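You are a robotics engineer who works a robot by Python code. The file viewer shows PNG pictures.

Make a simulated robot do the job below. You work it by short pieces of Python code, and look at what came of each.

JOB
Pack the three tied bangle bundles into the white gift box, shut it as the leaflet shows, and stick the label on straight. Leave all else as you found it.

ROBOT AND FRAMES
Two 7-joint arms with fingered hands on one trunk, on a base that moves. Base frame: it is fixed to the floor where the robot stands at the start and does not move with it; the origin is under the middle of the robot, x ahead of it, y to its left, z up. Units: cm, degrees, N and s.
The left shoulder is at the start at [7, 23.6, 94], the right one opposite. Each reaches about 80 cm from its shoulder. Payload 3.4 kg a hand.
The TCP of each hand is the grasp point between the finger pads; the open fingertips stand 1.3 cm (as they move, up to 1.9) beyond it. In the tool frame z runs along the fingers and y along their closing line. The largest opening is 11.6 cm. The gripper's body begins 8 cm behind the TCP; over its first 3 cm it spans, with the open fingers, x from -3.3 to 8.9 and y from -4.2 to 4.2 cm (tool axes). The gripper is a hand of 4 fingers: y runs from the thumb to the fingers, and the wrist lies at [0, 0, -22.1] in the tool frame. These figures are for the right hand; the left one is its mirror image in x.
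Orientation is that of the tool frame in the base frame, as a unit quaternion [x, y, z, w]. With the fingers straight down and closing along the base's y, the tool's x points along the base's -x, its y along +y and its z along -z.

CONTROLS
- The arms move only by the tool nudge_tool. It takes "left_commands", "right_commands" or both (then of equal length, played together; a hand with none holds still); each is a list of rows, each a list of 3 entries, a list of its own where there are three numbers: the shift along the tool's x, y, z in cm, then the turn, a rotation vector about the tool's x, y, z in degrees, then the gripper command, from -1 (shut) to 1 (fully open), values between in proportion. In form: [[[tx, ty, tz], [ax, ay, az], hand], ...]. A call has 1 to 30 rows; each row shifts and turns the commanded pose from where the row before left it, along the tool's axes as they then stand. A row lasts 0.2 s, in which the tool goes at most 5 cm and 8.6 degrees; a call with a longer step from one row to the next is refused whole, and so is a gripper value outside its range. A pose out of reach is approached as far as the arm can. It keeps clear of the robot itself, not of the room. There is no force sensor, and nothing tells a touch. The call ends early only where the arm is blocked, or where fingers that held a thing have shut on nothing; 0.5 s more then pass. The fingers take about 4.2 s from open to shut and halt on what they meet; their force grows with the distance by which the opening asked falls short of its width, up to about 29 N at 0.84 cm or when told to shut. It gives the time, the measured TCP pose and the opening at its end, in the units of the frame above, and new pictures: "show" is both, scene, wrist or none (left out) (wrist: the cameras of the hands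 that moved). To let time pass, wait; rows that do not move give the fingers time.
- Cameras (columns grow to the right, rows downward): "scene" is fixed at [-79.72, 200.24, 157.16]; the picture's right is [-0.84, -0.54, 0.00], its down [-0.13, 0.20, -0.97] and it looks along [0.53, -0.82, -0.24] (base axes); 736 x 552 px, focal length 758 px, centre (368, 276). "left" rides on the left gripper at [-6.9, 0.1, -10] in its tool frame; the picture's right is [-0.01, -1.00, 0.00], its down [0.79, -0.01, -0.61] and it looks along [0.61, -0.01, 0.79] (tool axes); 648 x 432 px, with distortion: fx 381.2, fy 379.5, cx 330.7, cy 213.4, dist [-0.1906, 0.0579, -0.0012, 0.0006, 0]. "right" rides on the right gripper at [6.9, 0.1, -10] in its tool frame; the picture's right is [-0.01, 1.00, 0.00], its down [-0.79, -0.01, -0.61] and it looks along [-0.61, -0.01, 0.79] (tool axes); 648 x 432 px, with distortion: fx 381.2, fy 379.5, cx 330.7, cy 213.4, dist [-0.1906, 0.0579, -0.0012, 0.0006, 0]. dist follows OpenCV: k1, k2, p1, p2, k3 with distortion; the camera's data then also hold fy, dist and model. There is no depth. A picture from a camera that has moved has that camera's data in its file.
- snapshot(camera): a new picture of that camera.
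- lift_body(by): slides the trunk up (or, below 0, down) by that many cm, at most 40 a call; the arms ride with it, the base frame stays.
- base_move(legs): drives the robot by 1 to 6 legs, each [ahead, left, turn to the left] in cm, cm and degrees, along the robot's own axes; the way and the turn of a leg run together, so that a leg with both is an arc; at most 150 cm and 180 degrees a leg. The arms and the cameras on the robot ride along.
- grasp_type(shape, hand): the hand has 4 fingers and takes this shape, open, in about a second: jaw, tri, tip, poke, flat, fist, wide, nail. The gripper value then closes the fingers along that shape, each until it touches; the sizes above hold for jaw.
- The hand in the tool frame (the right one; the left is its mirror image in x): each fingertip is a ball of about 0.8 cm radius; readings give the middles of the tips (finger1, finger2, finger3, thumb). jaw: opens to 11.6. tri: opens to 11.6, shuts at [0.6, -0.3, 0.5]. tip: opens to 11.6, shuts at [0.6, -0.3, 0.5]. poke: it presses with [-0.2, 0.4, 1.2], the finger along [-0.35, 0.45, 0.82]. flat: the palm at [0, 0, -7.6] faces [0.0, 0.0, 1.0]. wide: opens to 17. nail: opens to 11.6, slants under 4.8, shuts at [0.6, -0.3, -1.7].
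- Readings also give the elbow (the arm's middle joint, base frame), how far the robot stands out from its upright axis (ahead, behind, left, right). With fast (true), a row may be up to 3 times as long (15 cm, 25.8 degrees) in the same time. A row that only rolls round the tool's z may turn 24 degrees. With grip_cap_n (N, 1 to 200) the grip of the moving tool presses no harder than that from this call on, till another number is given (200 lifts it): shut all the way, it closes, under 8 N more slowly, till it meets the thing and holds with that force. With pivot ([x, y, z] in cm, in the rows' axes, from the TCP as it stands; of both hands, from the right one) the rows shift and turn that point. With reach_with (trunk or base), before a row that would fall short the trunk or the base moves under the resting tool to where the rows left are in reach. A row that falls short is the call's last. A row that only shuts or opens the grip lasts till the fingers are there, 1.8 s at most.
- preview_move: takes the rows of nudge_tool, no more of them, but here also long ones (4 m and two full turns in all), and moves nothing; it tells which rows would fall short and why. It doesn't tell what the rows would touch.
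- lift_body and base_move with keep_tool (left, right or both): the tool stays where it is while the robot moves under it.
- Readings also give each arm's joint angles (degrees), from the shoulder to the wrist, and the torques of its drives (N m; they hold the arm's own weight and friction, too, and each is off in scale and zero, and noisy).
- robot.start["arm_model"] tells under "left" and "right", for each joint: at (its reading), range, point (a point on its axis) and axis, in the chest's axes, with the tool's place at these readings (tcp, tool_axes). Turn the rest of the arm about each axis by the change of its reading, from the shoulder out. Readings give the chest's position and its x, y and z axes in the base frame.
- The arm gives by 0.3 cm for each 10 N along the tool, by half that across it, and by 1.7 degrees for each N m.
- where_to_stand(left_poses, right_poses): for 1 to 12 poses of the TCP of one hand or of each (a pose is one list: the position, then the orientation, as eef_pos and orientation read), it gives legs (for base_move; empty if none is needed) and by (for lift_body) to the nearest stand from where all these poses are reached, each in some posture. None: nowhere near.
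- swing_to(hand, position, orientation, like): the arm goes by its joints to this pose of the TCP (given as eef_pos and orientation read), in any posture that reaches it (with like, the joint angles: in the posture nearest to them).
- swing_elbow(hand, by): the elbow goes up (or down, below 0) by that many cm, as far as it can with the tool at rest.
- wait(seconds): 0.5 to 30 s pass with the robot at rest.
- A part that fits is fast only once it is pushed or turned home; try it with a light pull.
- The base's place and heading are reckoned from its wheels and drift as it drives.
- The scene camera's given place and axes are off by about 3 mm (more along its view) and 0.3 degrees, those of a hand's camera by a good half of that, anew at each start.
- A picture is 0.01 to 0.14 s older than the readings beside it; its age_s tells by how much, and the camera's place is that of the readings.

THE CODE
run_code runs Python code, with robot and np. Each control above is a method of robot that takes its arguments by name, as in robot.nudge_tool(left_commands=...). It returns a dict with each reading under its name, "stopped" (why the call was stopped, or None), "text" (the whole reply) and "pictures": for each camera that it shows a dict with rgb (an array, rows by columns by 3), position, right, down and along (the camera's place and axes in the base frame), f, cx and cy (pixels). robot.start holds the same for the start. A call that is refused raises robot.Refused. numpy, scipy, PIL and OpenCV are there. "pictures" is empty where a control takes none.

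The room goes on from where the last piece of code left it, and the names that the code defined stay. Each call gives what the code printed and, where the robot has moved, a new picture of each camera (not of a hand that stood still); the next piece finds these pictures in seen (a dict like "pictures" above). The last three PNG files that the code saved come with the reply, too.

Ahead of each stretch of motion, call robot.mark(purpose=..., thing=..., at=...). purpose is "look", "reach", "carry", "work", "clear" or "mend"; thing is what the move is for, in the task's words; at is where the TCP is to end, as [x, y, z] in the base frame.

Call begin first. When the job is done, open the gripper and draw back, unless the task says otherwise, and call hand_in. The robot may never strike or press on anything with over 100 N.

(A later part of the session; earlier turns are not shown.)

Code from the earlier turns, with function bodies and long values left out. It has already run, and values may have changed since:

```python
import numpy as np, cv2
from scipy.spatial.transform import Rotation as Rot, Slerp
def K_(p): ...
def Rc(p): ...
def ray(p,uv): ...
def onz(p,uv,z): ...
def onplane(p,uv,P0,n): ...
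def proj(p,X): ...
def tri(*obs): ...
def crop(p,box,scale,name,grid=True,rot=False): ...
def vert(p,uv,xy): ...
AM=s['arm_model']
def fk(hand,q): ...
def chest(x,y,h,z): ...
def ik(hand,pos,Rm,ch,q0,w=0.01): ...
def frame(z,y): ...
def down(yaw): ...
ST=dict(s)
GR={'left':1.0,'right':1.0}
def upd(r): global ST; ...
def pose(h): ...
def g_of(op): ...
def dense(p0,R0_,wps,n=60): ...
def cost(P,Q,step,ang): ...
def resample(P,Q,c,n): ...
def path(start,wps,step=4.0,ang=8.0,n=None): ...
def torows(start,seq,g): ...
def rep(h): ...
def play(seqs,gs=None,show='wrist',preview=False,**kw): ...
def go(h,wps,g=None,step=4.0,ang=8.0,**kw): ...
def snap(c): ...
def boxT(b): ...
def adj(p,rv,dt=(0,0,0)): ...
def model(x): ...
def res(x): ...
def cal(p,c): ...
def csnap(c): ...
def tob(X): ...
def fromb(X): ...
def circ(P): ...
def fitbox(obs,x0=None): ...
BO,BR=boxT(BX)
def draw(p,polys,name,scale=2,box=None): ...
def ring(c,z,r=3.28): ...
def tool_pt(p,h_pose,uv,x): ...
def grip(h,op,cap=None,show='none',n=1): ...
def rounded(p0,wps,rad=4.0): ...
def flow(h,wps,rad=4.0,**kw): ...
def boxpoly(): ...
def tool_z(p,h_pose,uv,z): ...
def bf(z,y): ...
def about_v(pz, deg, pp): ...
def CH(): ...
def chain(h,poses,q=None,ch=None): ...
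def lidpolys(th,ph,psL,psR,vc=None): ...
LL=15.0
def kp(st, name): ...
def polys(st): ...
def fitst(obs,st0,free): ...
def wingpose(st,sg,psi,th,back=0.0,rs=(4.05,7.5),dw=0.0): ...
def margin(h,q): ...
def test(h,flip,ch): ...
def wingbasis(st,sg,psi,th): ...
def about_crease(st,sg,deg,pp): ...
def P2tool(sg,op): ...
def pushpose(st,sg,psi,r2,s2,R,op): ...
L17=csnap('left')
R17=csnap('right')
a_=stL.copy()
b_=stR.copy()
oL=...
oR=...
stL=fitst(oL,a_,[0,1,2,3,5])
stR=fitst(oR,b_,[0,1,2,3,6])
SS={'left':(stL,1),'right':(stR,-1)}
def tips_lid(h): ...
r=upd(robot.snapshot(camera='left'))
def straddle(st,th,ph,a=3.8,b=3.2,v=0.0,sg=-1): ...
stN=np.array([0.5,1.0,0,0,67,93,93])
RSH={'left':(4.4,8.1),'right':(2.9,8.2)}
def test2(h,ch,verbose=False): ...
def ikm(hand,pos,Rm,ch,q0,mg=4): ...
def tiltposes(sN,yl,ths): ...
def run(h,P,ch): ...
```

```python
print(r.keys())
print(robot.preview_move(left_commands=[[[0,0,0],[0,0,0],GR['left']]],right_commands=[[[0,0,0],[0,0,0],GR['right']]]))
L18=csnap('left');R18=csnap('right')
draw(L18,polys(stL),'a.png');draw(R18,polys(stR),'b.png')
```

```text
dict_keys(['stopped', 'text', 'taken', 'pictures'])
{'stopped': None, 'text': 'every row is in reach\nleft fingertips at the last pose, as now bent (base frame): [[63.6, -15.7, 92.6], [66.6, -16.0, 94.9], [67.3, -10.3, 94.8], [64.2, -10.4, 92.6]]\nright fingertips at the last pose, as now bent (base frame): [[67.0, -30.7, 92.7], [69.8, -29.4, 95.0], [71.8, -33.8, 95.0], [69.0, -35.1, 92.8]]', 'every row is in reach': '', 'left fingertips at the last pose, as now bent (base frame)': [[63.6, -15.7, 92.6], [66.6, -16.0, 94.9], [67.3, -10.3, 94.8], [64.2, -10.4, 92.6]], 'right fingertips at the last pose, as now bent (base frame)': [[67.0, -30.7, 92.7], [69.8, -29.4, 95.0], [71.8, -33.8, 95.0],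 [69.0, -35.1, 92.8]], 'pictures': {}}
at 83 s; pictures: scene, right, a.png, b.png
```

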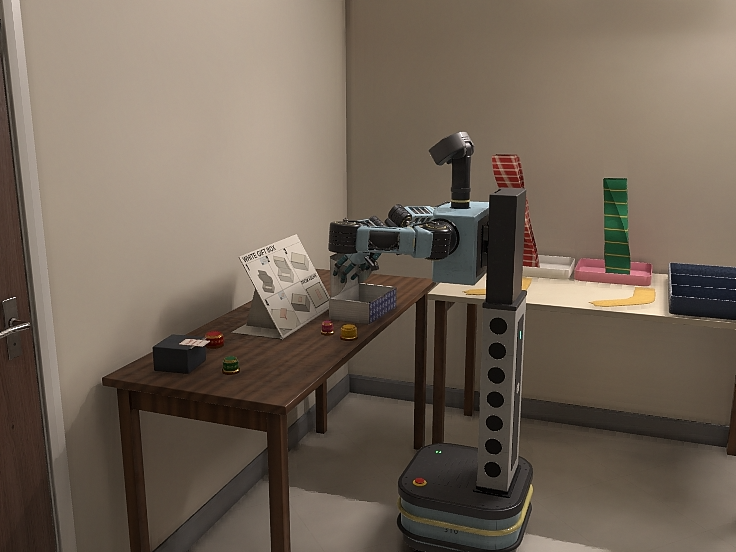

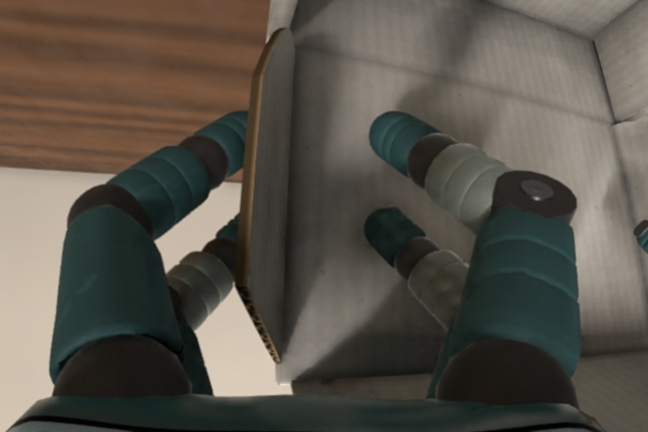

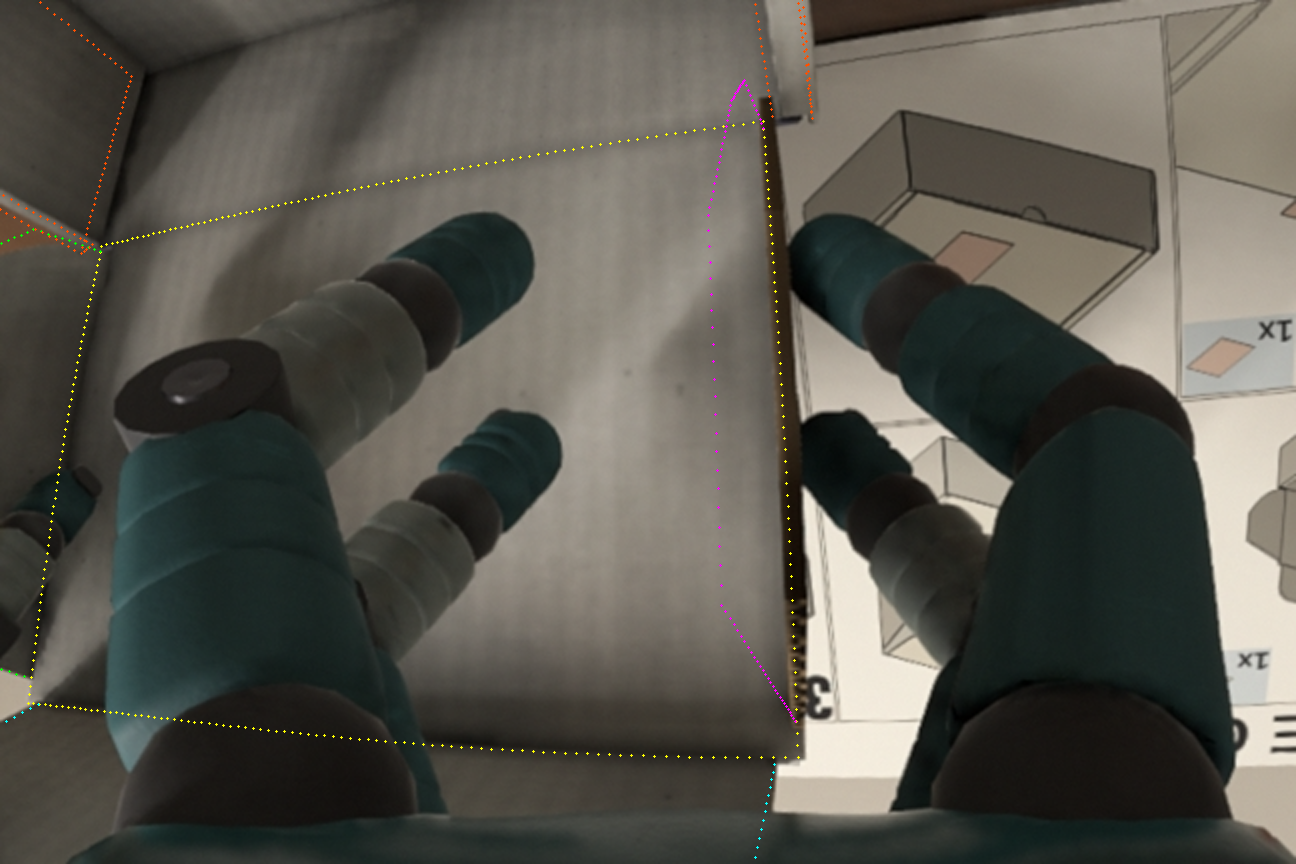

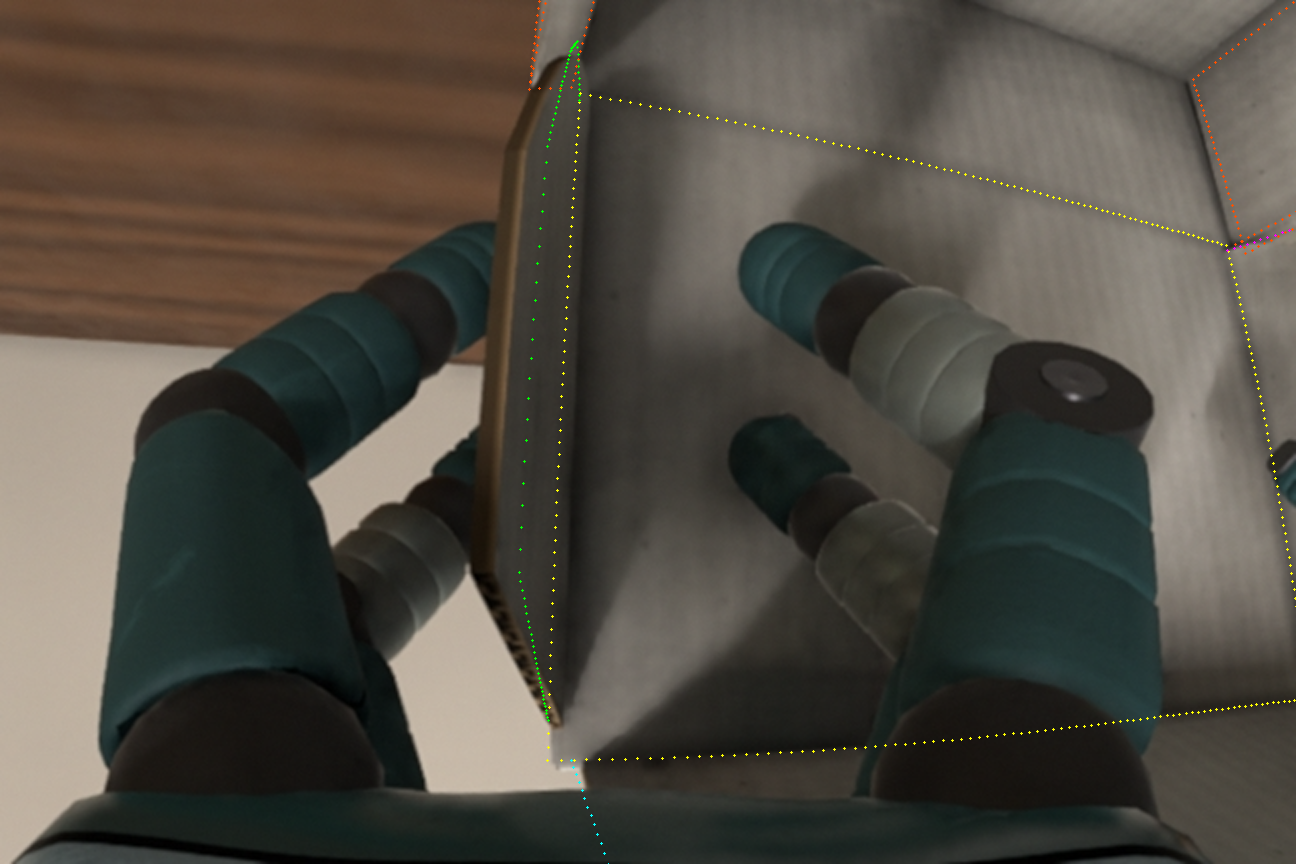

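```python
stL[5]=85;stR[6]=73;stL[1]-=.05;stR[1]-=.1
def wframe(st,sg):
    O,er,es,c=wingbasis(st,sg,st[5] if sg>0 else st[6],st[3]);return O,np.array([er,es,np.cross(er,es)]).T
def attach(st0,st1,sg,pp):
    O0,F0=wframe(st0,sg);O1,F1=wframe(st1,sg);M=F1@F0.T;return O1+M@(pp[0]-O0),M@pp[1]
P2L=np.array([67.3,-10.45,94.8]);O,F=wframe(stL,1);print('P2 left in wing frame',(P2L-O)@F)
D1=np.array([2.0,-0.6,11.5,0.8,0,36,33])
pl,pr=pose('left'),pose('right');sl=[];sr=[]
for t in np.linspace(0,1,9)[1:]:
    sl.append((pl[0]+attach(stL,stL+D1*t,1,(P2L,np.eye(3)))[0]-P2L,pl[1]));sr.append(attach(stR,stR+D1*t,-1,pr))
chain('left',sl[3::4]);chain('right',sr[3::4])
play({'left':sl,'right':sr},preview=True);
```

```text
P2 left in wing frame [2.78 9.13 0.57]
   left [ 1.1  10.1  94.08] [  96.   35.  -96.  129. -125.   78.  172.] 0.0 elb [-12.  44. 114.] wr [-12.  14. 112.]
   left [ 1.15  9.37 94.06] [  94.   33.  -95.  128. -125.   80.  172.] 0.0 elb [-12.  44. 114.] wr [-12.  13. 112.]
   right [ 3.78 -7.95 94.2 ] [  73.   54.  -74.  133. -131.   89.  163.] 0.0 elb [-19. -37. 108.] wr [ -9.  -8. 112.]
   right [ 6.18 -6.8  94.17] [  74.   44.  -74.  125. -135.   98.  172.] 0.0 elb [-16. -33. 107.] wr [ -7.  -4. 112.]
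8 rows; every row is in reach
left fingertips at the last pose, as now bent (base frame): [[63.5, -17.1, 92.5], [66.6, -17.3, 94.8], [67.3, -11.7, 94.8], [64.1, -11.8, 92.6]]
right fingertips at the last pose, as now bent (base frame): [[72.0, -26.9, 92.6], [75.0, -26.7, 94.9], [75.2, -31.5, 95.0], [72.2, -31.7, 92.7]]
at 83 s; pictures: scene
```

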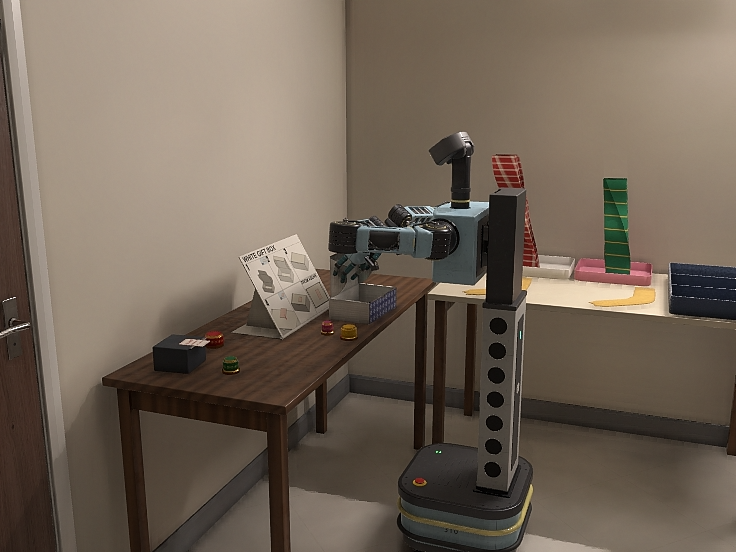

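```python
D1=np.array([1.7,-0.6,7.5,0.8,0,33,23])
PR=np.array([69.0,-35.1,92.8]);sl=[];sr=[]
for t in np.linspace(0,1,8)[1:]:
    sl.append((pl[0]+attach(stL,stL+D1*t,1,(P2L,np.eye(3)))[0]-P2L,pl[1]))
    Rr=Rot.from_rotvec(-pr[1][:,1]*np.radians(6*t)).as_matrix()
    sr.append(attach(stR,stR+D1*t,-1,(PR+Rr@(pr[0]-PR),Rr@pr[1])))
print(sr[-1][1][:,2]);chain('right',sr[::2])
robot.mark(purpose='work',thing='side wings of the gift box lid',at=sr[-1][0].round(1).tolist())
r=play({'left':sl,'right':sr})
L19=csnap('left');R19=csnap('right');S19=csnap('scene')
a_=stL+D1;b_=stR+D1
draw(L19,polys(a_),'a.png');draw(R19,polys(b_),'b.png');print(ST['left_fingertips'],ST['right_fingertips'])
```

```text
[ 0.68  0.08 -0.73]
   right [ 1.89 -8.88 94.24] [  72.   63.  -73.  139. -129.   81.  155.] 0.0 elb [-22. -39. 109.] wr [-11. -11. 112.]
   right [ 2.84 -8.51 94.25] [  72.   59.  -74.  138. -133.   84.  161.] 0.0 elb [-21. -38. 108.] wr [-11. -10. 111.]
   right [ 3.79 -8.12 94.27] [  72.   56.  -75.  136. -137.   88.  166.] 0.0 elb [-20. -37. 107.] wr [-11.  -8. 111.]
   right [ 4.76 -7.72 94.28] [  72.   52.  -76.  134. -141.   92.  170.] 0.0 elb [-18. -36. 107.] wr [-10.  -6. 110.]
left pos [ 65.41 -14.64  94.16] z [ 0.6  -0.06 -0.8 ] y [-0.11 -0.99 -0.01] open 3.2 q [98.0, 32.8, -96.9, 127.8, -123.1, 77.7, 172.7] elb [45.33, 16.18, 115.14]
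   err [-0.1  -0.12  0.1 ] 0.26 rows 7 t 85.5
right pos [ 71.97 -30.46  94.46] z [ 0.68  0.08 -0.73] y [-0.14  0.99 -0.02] open 3.07 q [72.1, 51.1, -75.4, 134.4, -140.8, 93.0, 169.5] elb [55.09, -62.28, 106.93]
   err [-0.1  -0.    0.18] 0.59 rows 7 t 85.5
[[-1.91, 2.48, 0.48], [1.93, 2.36, 0.49], [1.92, -1.98, 0.39], [-1.88, -2.46, 0.43]] [[1.99, 2.41, 0.48], [-1.87, 2.49, 0.53], [-1.95, -2.36, 0.45], [1.89, -2.26, 0.49]]
at 86 s; pictures: scene, right, left, a.png, b.png
```

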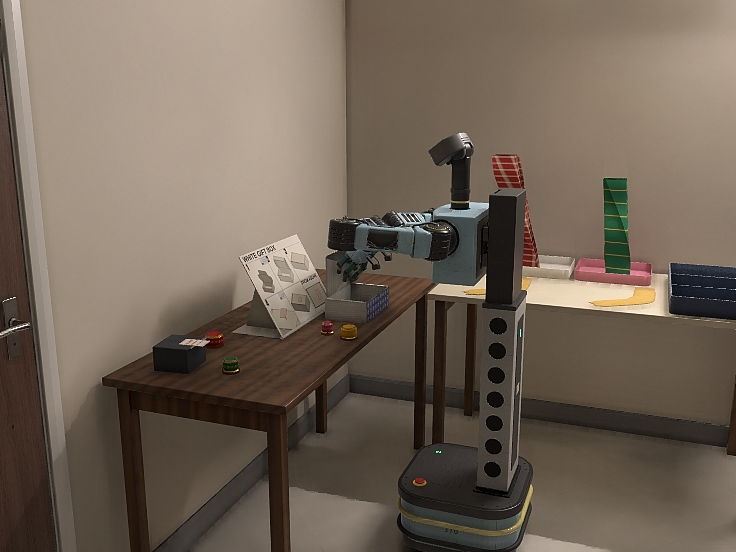

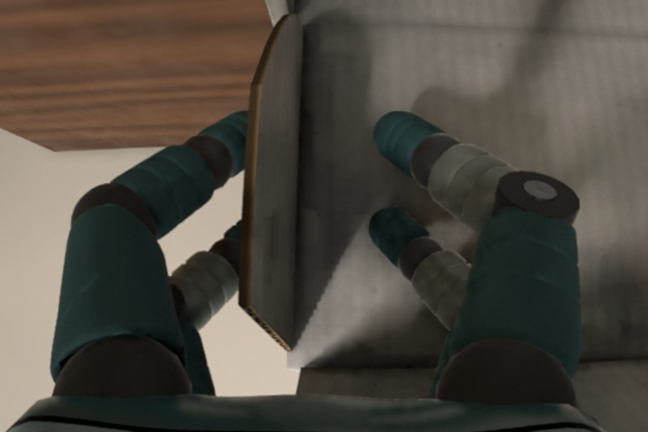

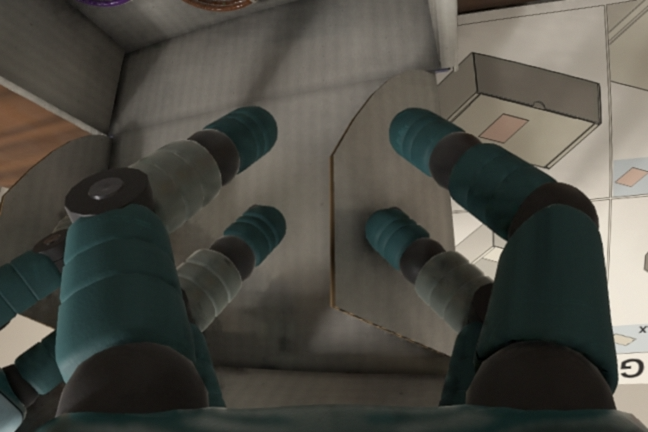

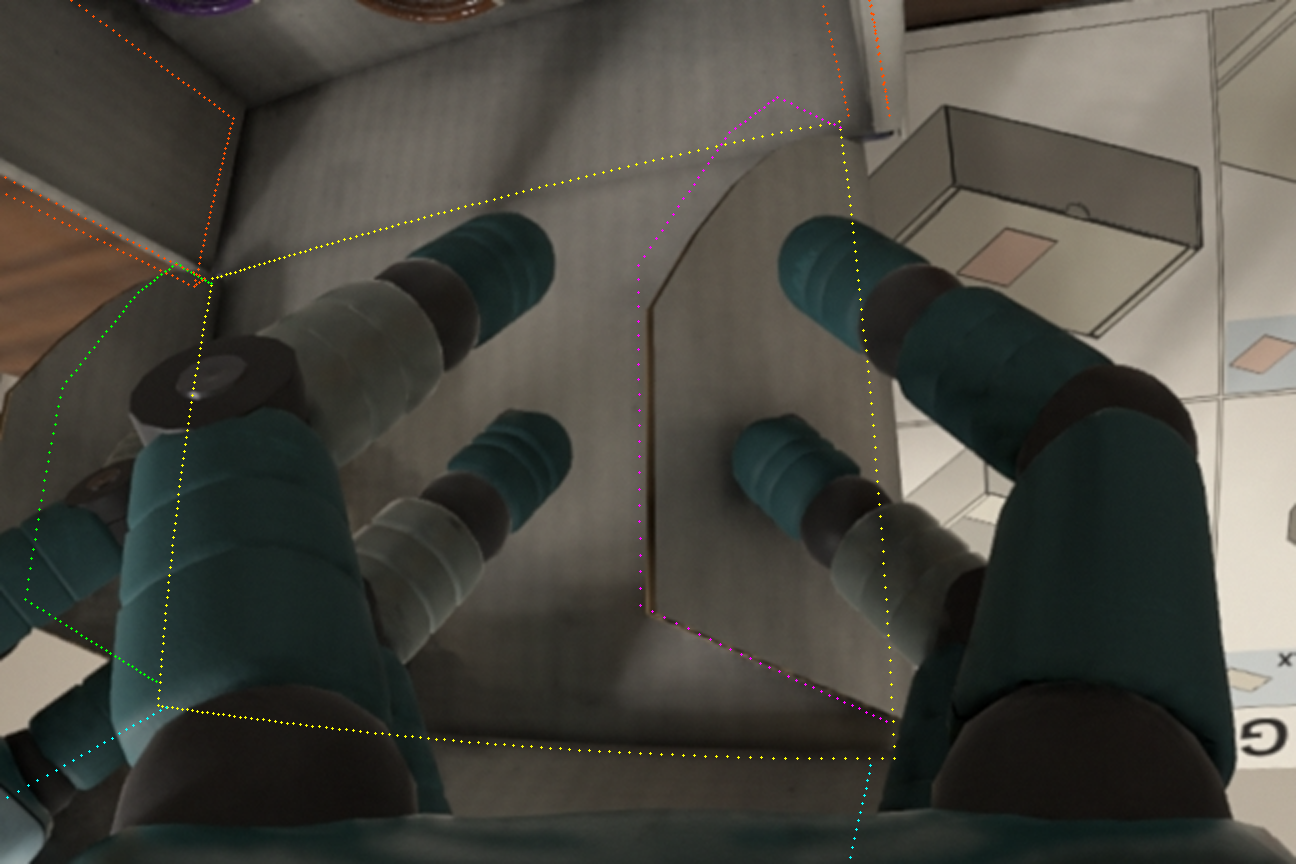

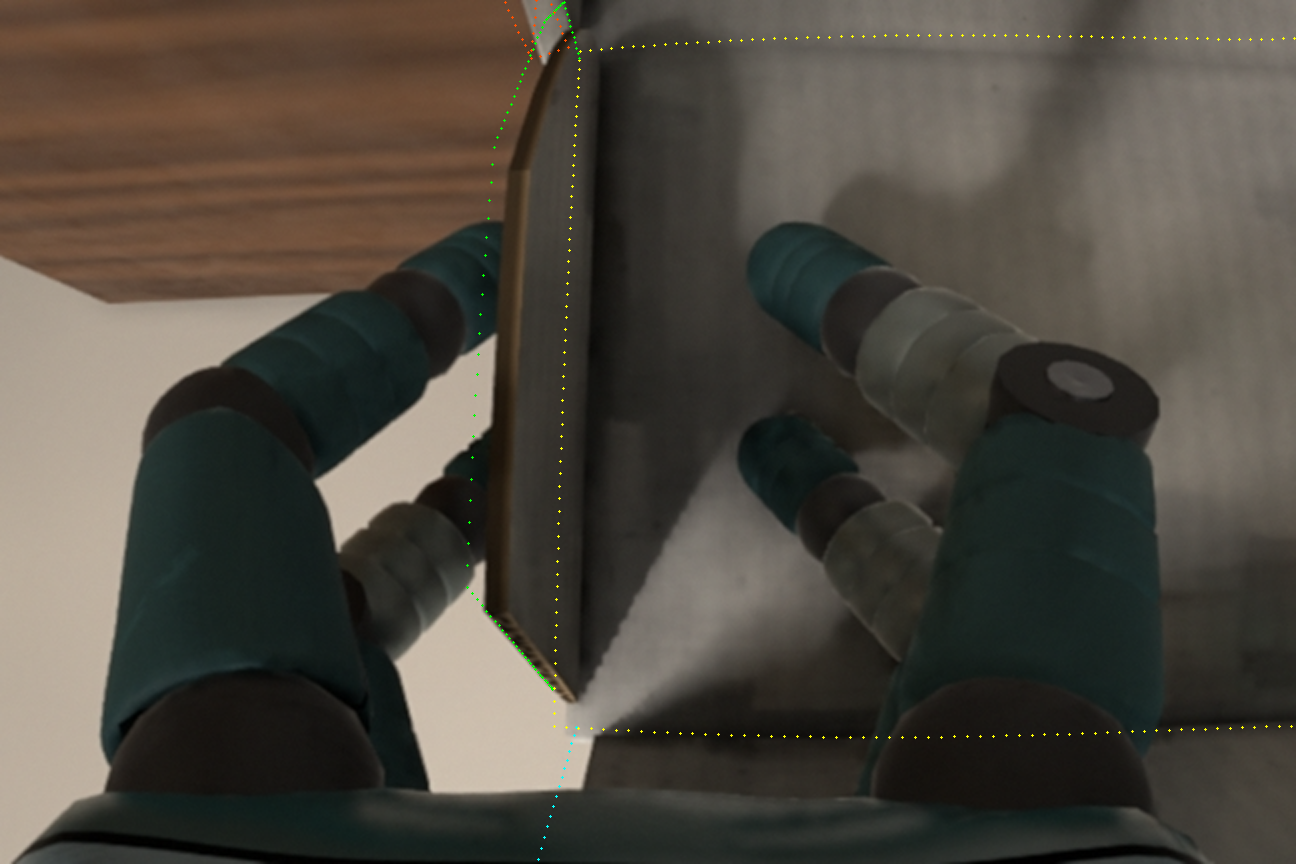

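```python
oL=[(('box',7.55,-11.4,78.15),L19,(123,53)),(('lid',-11.15,0),L19,(110,136)),(('wL',6.65,11.9),L19,(325.5,306)),(('wL',6.65,6.4),L19,(325.5,154)),(('box',7.85,12.38,85.6),L19,(452,68))]
stL=fitst(oL,a_,[0,1,2,3,5])
stR=stL.copy();stR[1]+=.3;stR[6]=96
def slp(A,B,t): return A@Rot.from_rotvec(Rot.from_matrix(A.T@B).as_rotvec()*t).as_matrix()
def w3pose(st,sg,psi,th,r_=4.4,s_=10.3,op=4.3,gam=25.5,lag=0.0):
    O,er,es,c=wingbasis(st,sg,psi,th);A=O+r_*er+s_*es-0.95*c
    _,ew,eh,en=wingbasis(st,sg,0,th-lag)
    R=frame(-eh,en*np.cos(np.radians(gam))+ew*np.sin(np.radians(gam)))
    return A-R@np.array([1.9*sg,op/2+.8,.5]),R
pl,pr=pose('left'),pose('right')
P2L=pl[0]+pl[1]@[1.9,-2.2,.45]
sl=[(pl[0]+attach(stL,stL+np.array([0,0,0,0,0,-d_,0]),1,(P2L,np.eye(3)))[0]-P2L,pl[1]) for d_ in (12,25,38,50)]
sr=[attach(stR,stR+np.array([0,0,0,0,0,0,-d_]),-1,pr) for d_ in (8,16,24,32)]
sl+=path(sl[-1],[wingpose(stL,1,58,0,rs=(4.5,8.2))],n=3);sr+=path(sr[-1],[wingpose(stR,-1,44,0,rs=(3.1,8.4))],n=3)
sl+=path(sl[-1],rounded(sl[-1],[wingpose(stL,1,56,0,8,rs=(4.5,8.2)),w3pose(stL,1,42,0,5.0,16.0)],2),step=2.4,n=15)
sr+=path(sr[-1],rounded(sr[-1],[wingpose(stR,-1,43,0,8,rs=(3.1,8.4)),w3pose(stR,-1,25,0,5.0,16.0)],2),step=2.4,n=15)
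print(len(sl),max(np.linalg.norm(x[1]) for x in torows(pl,sl,0)),max(np.linalg.norm(x[1]) for x in torows(pr,sr,0)))
chain('left',sl[::4]+sl[-1:]);chain('right',sr[::4]+sr[-1:])
play({'left':sl,'right':sr},preview=True);
```

```text
state [  0.04   1.54   0.    -1.35  66.69 128.78 115.  ] res [ 0.4  0.7 -1.6  1.3  0.9 -0.1 -1.1 -0.1  1.   0.2]
22 7.304074690883165 7.999991828745827
   left [ 1.09 10.02 94.17] [  97.   34.  -96.  129. -124.   78.  172.] 0.0 elb [-12.  44. 115.] wr [-12.  14. 112.]
   left [ 2.13 13.77 94.18] [  97.   46.  -97.  132. -122.   71.  161.] 0.0 elb [-15.  49. 114.] wr [-10.  19. 112.]
   left [ 1.61 16.75 97.75] [ 100.   57.  -93.  133. -108.   65.  139.] 0.0 elb [-19.  53. 115.] wr [ -9.  24. 116.]
   left [  2.08  17.87 101.03] [103.  56. -87. 123. -88.  72. 104.] 0.0 elb [-19.  52. 116.] wr [ -5.  25. 121.]
   left [  4.98  17.7  101.51] [102.  43. -86. 103. -79.  84.  69.] 0.0 elb [-15.  48. 117.] wr [  2.  23. 123.]
   left [  7.87  17.53 101.98] [104.  29. -88.  83. -78.  97.  37.] 0.0 elb [-12.  42. 118.] wr [  7.  19. 124.]
   left [  8.6   17.49 102.1 ] [104.  25. -89.  78. -79. 100.  29.] 0.0 elb [-11.  40. 118.] wr [  9.  17. 124.]
   right [ 4.47 -8.18 94.46] [  71.   58.  -74.  137. -138.   83.  161.] 0.0 elb [-20. -38. 107.] wr [-11.  -9. 111.]
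   right [  4.68 -10.38  94.45] [  70.   75.  -70.  131. -110.   56.  115.] 0.0 elb [-27. -42. 110.] wr [ -7. -18. 111.]
   right [  3.85 -13.45  97.57] [ 73.  78. -65. 124. -87.  63.  89.] 0.0 elb [-28. -42. 111.] wr [ -5. -23. 115.]
   right [  4.03 -15.1  101.14] [ 80.  71. -63. 114. -80.  80.  69.] 0.0 elb [-25. -41. 111.] wr [ -2. -24. 121.]
   right [  6.67 -14.92 101.58] [ 87.  56. -67.  97. -82.  96.  46.] 0.0 elb [-19. -37. 112.] wr [  4. -21. 123.]
   right [  9.32 -14.73 102.  ] [ 93.  42. -73.  83. -88. 107.  21.] 0.0 elb [-15. -32. 114.] wr [  9. -16. 124.]
   right [  9.99 -14.69 102.1 ] [ 94.  39. -74.  79. -90. 109.  15.] 0.0 elb [-14. -31. 115.] wr [ 10. -15. 124.]
22 rows; every row is in reach
left fingertips at the last pose, as now bent (base frame): [[68.9, -2.5, 101.6], [68.1, -6.2, 101.6], [72.3, -7.3, 101.6], [73.6, -3.7, 101.6]]
right fingertips at the last pose, as now bent (base frame): [[77.9, -39.1, 101.5], [75.6, -36.0, 101.5], [79.2, -33.3, 101.6], [81.6, -36.2, 101.5]]
at 86 s; pictures: scene
```

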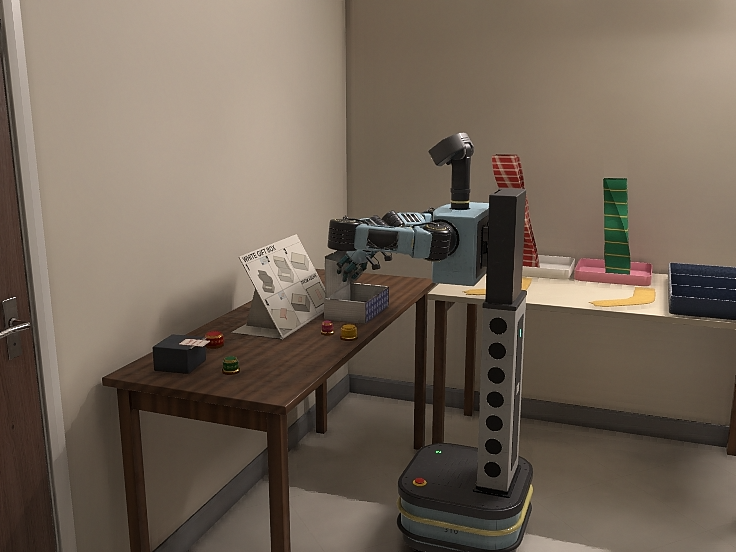

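```python
sl=sl[:4];sl+=path(sl[-1],[wingpose(stL,1,62,0,rs=(4.5,8.2))],n=3)
sl+=path(sl[-1],rounded(sl[-1],[wingpose(stL,1,60,0,8,rs=(4.5,8.2)),w3pose(stL,1,44,0,5.0,16.0)],2),step=2.4,n=15)
robot.mark(purpose='reach',thing='corners of the gift box lid',at=w3pose(stR,-1,25,0)[0].round(1).tolist())
g=[g_of(3.2)]*12+[g_of(4.3)]*10
r=play({'left':sl,'right':sr},{'left':g,'right':g})
L20=csnap('left');R20=csnap('right');S20=csnap('scene')
a_=np.array([0,1.3,0,0,67,65,42.]);b_=a_+[0,.5,0,0,0,0,0]
draw(L20,polys(a_),'a.png');draw(R20,polys(b_),'b.png')
```

```text
left pos [ 70.72  -5.09 101.98] z [-0.01 -0.   -1.  ] y [-0.97  0.24  0.01] open 4.21 q [106.4, 25.3, -91.3, 78.7, -76.3, 98.7, 28.8] elb [46.54, 13.12, 118.97]
   err [ 0.09  0.02 -0.12] 0.62 rows 22 t 90.7
right pos [ 78.69 -35.94 101.87] z [-0.  0. -1.] y [-0.8 -0.6  0. ] open 4.23 q [97.4, 39.3, -78.8, 79.4, -87.0, 106.6, 15.3] elb [58.31, -57.14, 115.53]
   err [ 0.1   0.29 -0.23] 0.24 rows 22 t 90.7
at 91 s; pictures: scene, right, left, a.png, b.png
```

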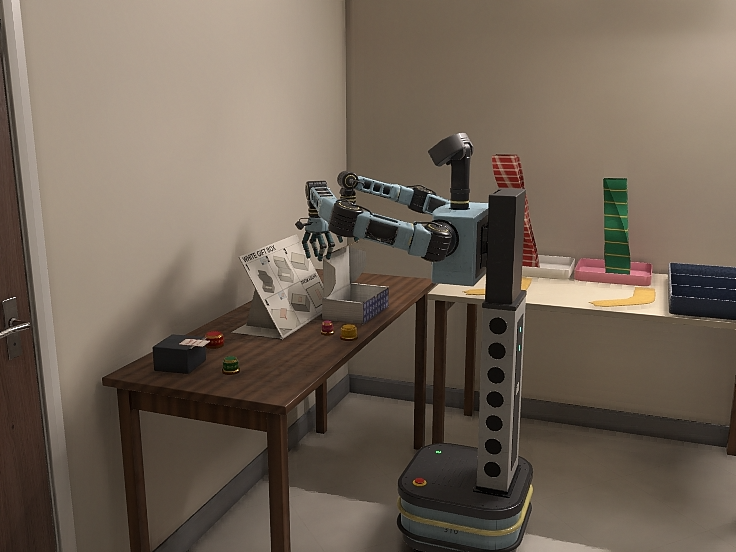

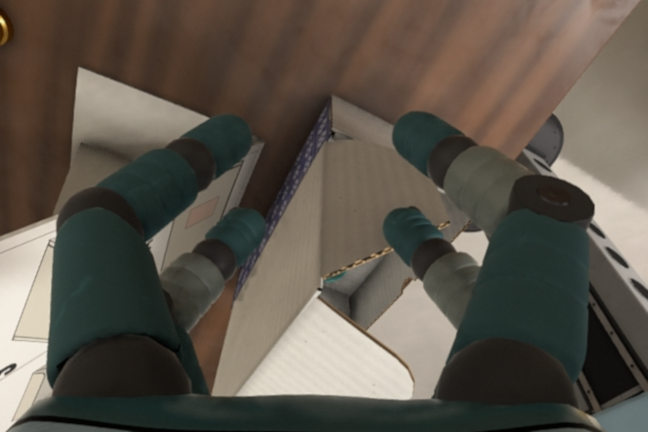

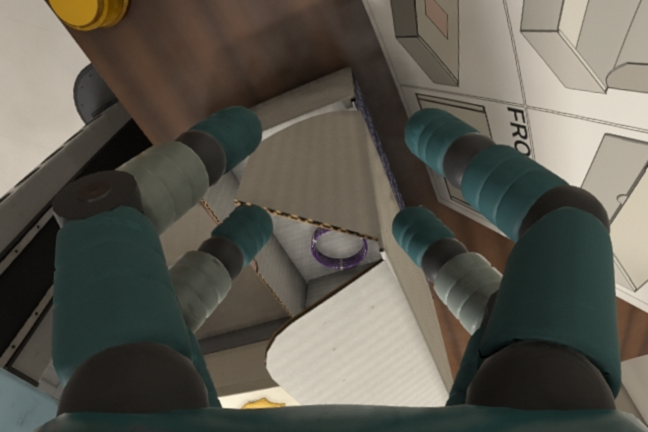

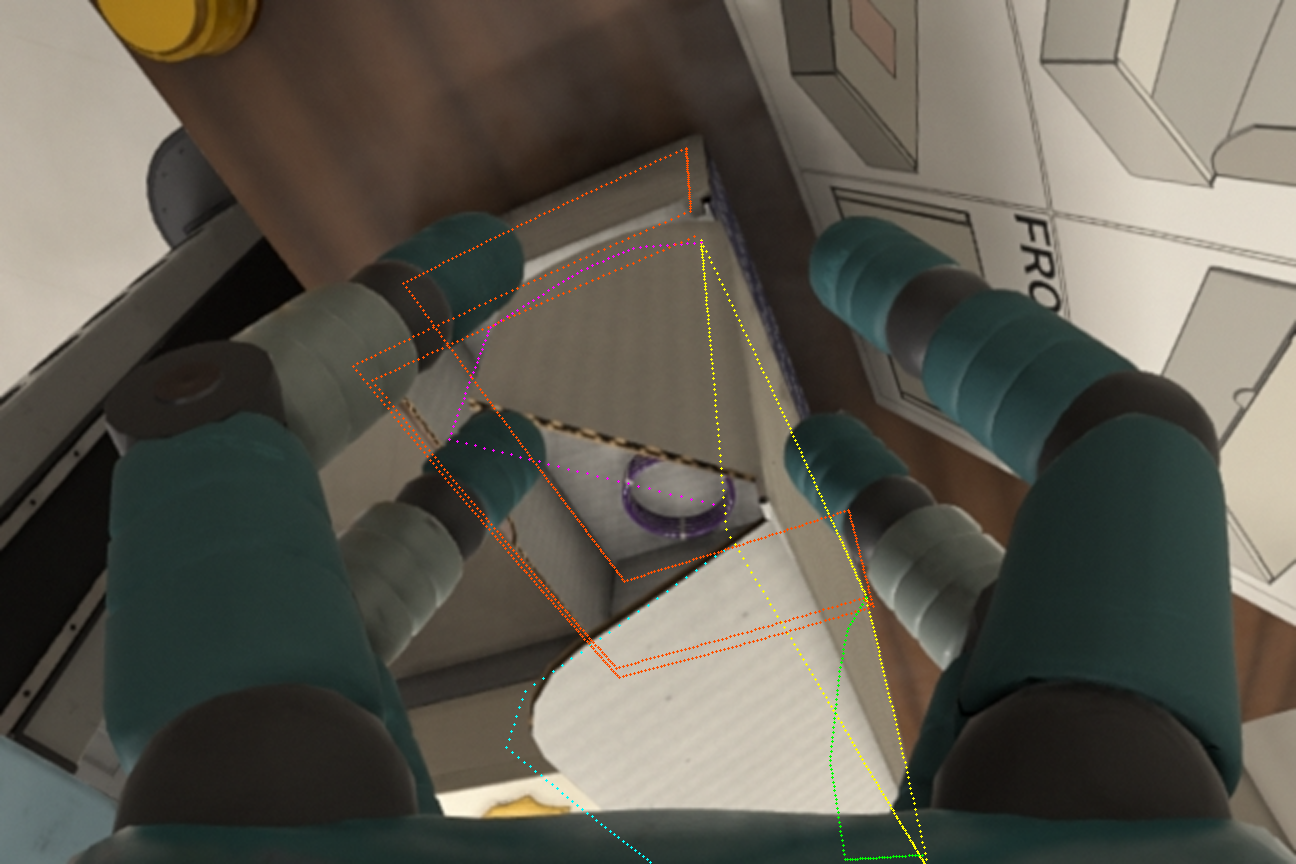

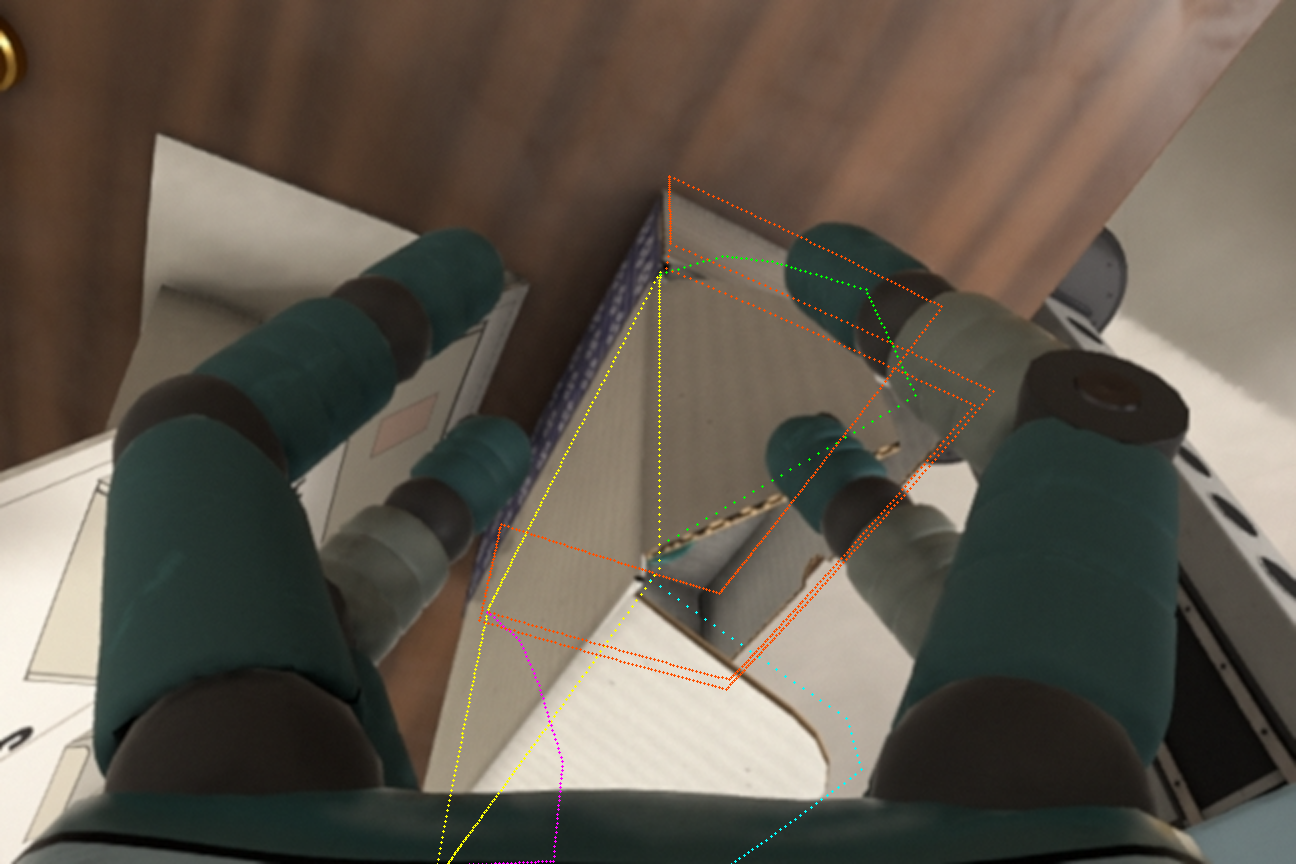

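```python
oL=[(('box',7.85,12.38,77.85),L20,(350,67)),(('box',-7.55,-11.4,78.15),L20,(307,282)),(('lid',11.1,15),L20,(381,252)),(('wL',6.65,11.9),L20,(235,201)),(('box',-7.7,-1.12,85.6),L20,(257,271)),(('flap',10.4,5.6),L20,(274,338))]
oR=[(('box',7.85,-12.38,77.85),R20,(332,94)),(('box',-7.55,11.4,78.15),R20,(351,297)),(('lid',-11.1,15),R20,(321,290)),(('wR',6.65,11.9),R20,(449,223)),(('box',-7.7,1.12,85.6),R20,(402,293)),(('flap',-10.4,5.6),R20,(404,363))]
stL=fitst(oL,a_,[0,1,2,3,4,5]);stR=fitst(oR,b_,[0,1,2,3,4,6])
draw(L20,polys(stL),'a.png');draw(R20,polys(stR),'b.png')
```

```text
state [ 0.41  2.05 -2.61 -0.16 64.11 64.5  42.  ] res [ 0.8 -1.7 -1.2 -0.1 -0.   0.3 -0.7  0.1  0.4  2.4  0.5 -0.2]
state [ 0.46  2.72 -2.48 -1.28 69.37 65.   49.14] res [ 0.1 -0.5 -0.6 -0.4 -3.8  0.1  0.7 -0.  -0.1  2.   3.7  0.9]
at 91 s; pictures: a.png, b.png
```

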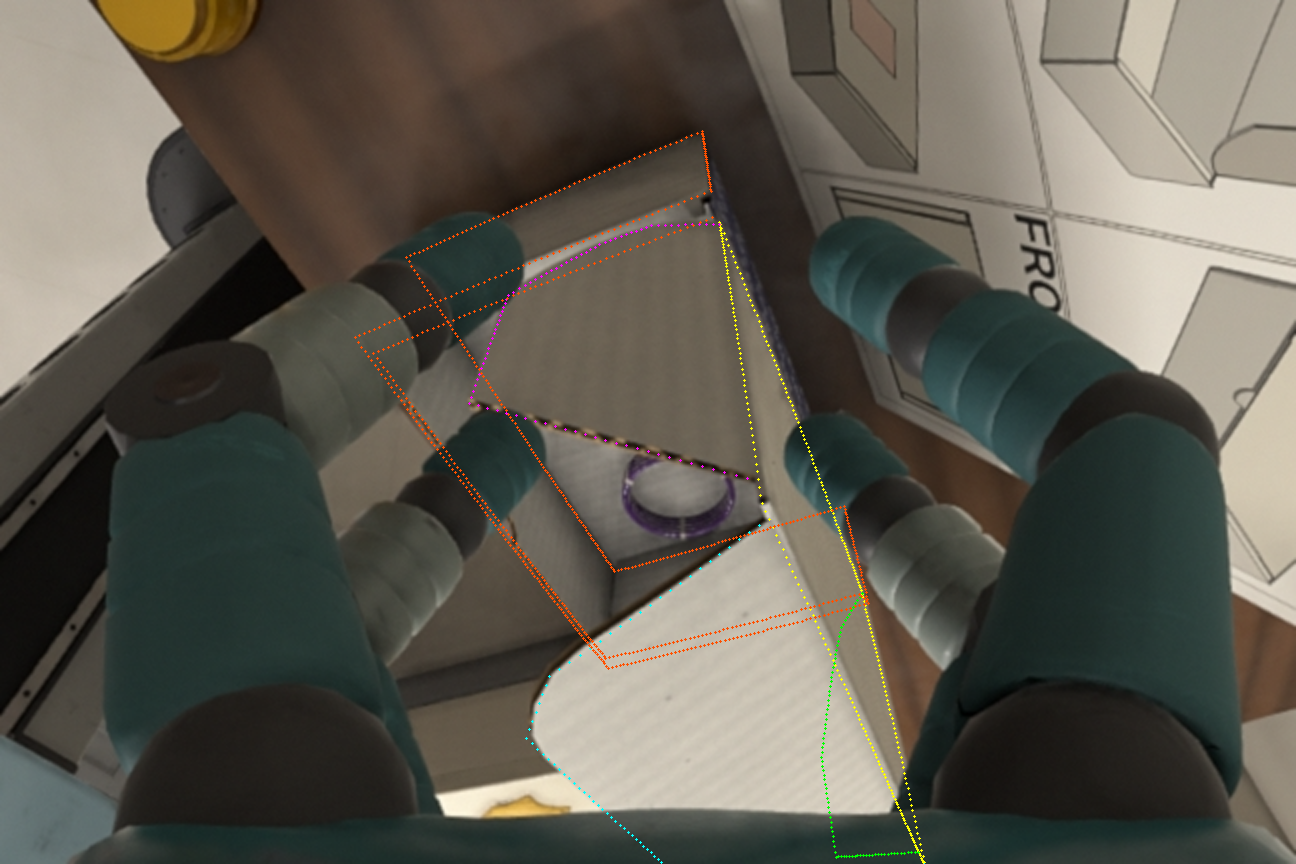

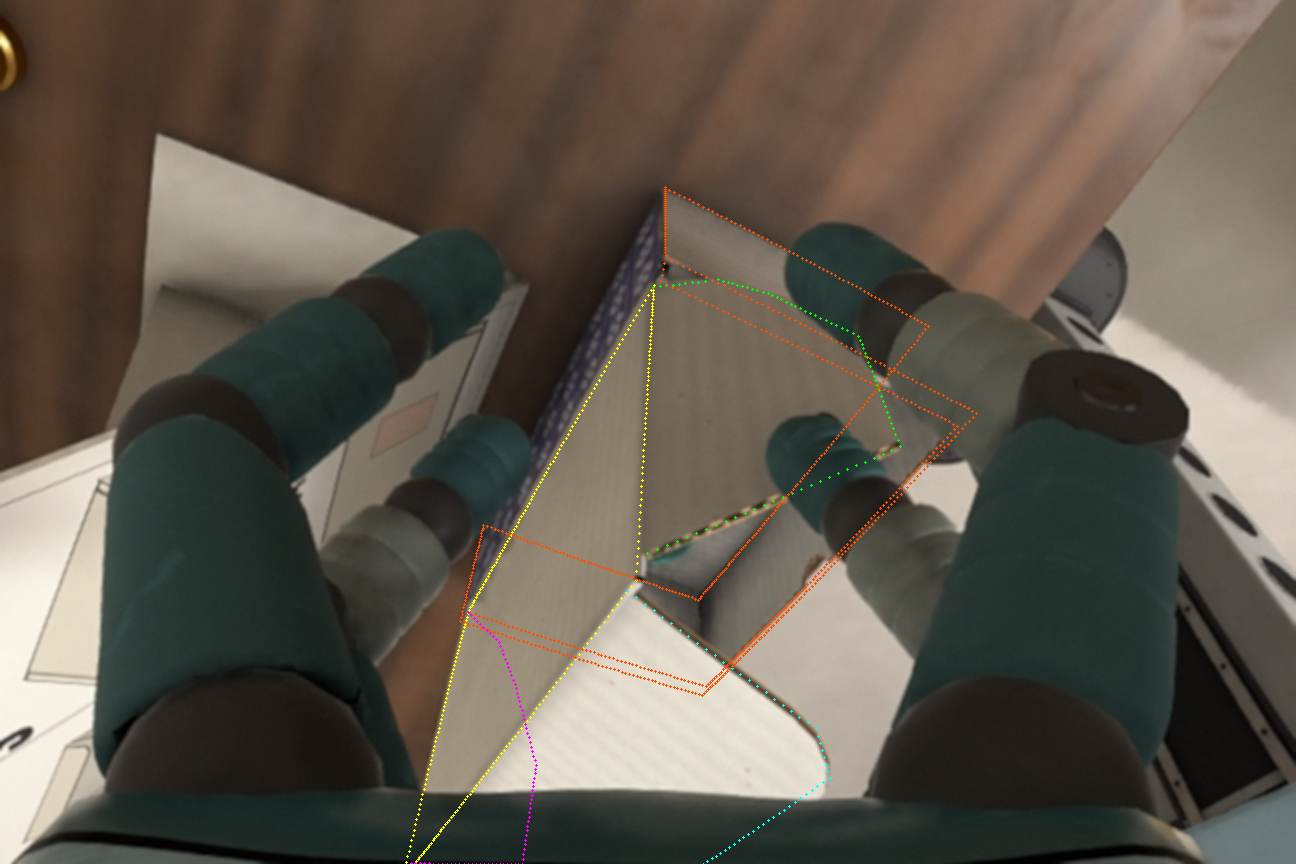

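```python
stL[3]=stR[3]=-0.7;stL[1]+=.08;stR[1]-=.08
WP={'left':dict(op=3.95,gam=30.7),'right':dict(op=5.25,gam=23.7)}
SS={'left':(stL,1),'right':(stR,-1)}
seqs={}
for h,(s_,sg) in SS.items():
    p0,r0,r1={'left':(64.5,4.0,3.6),'right':(49,5.65,5.05)}[h]
    sq=path(pose(h),[w3pose(s_,sg,p0-13,-0.7,r0,13.5,**WP[h]),w3pose(s_,sg,p0-11,-0.7,r0,**WP[h])],n=5)
    sq+=[w3pose(s_,sg,p0-4,-0.7,r0,**WP[h])]+[w3pose(s_,sg,p0+(95-p0)*t,-0.7,r0+(r1-r0)*t,**WP[h]) for t in np.linspace(0,1,8)[1:]]
    seqs[h]=sq
robot.mark(purpose='work',thing='side wings of the gift box lid',at=seqs['right'][-1][0].round(1).tolist())
r=play(seqs,{h:g_of(WP[h]['op']) for h in WP})
L21=csnap('left');R21=csnap('right');S21=csnap('scene')
a_=stL.copy();a_[5:]=95;b_=stR.copy();b_[5:]=95
draw(L21,polys(a_),'a.png');draw(R21,polys(b_),'b.png');print(ST['left_fingertips'],ST['right_fingertips'])
```

```text
left pos [71.54 -8.51 96.45] z [-0.  0. -1.] y [-0.93  0.37  0.  ] open 4.0 q [101.0, 20.8, -93.1, 78.6, -80.2, 92.9, 24.8] elb [48.34, 11.26, 117.05]
   err [0.15 0.14 0.05] 0.53 rows 13 t 93.8
right pos [ 74.3  -32.08  96.45] z [-0.01 -0.   -1.  ] y [-0.84 -0.54  0.01] open 5.16 q [91.4, 40.3, -80.0, 93.0, -88.1, 101.1, 31.7] elb [58.7, -57.58, 113.01]
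   err [ 0.07 -0.09  0.04] 0.3 rows 13 t 93.8
[[-1.94, 2.79, 0.47], [1.91, 2.93, 0.43], [1.94, -2.77, 0.48], [-1.89, -2.8, 0.54]] [[1.81, 3.39, 0.46], [-1.92, 3.52, 0.52], [-1.88, -3.35, 0.45], [1.79, -3.48, 0.46]]
at 94 s; pictures: scene, right, left, a.png, b.png
```

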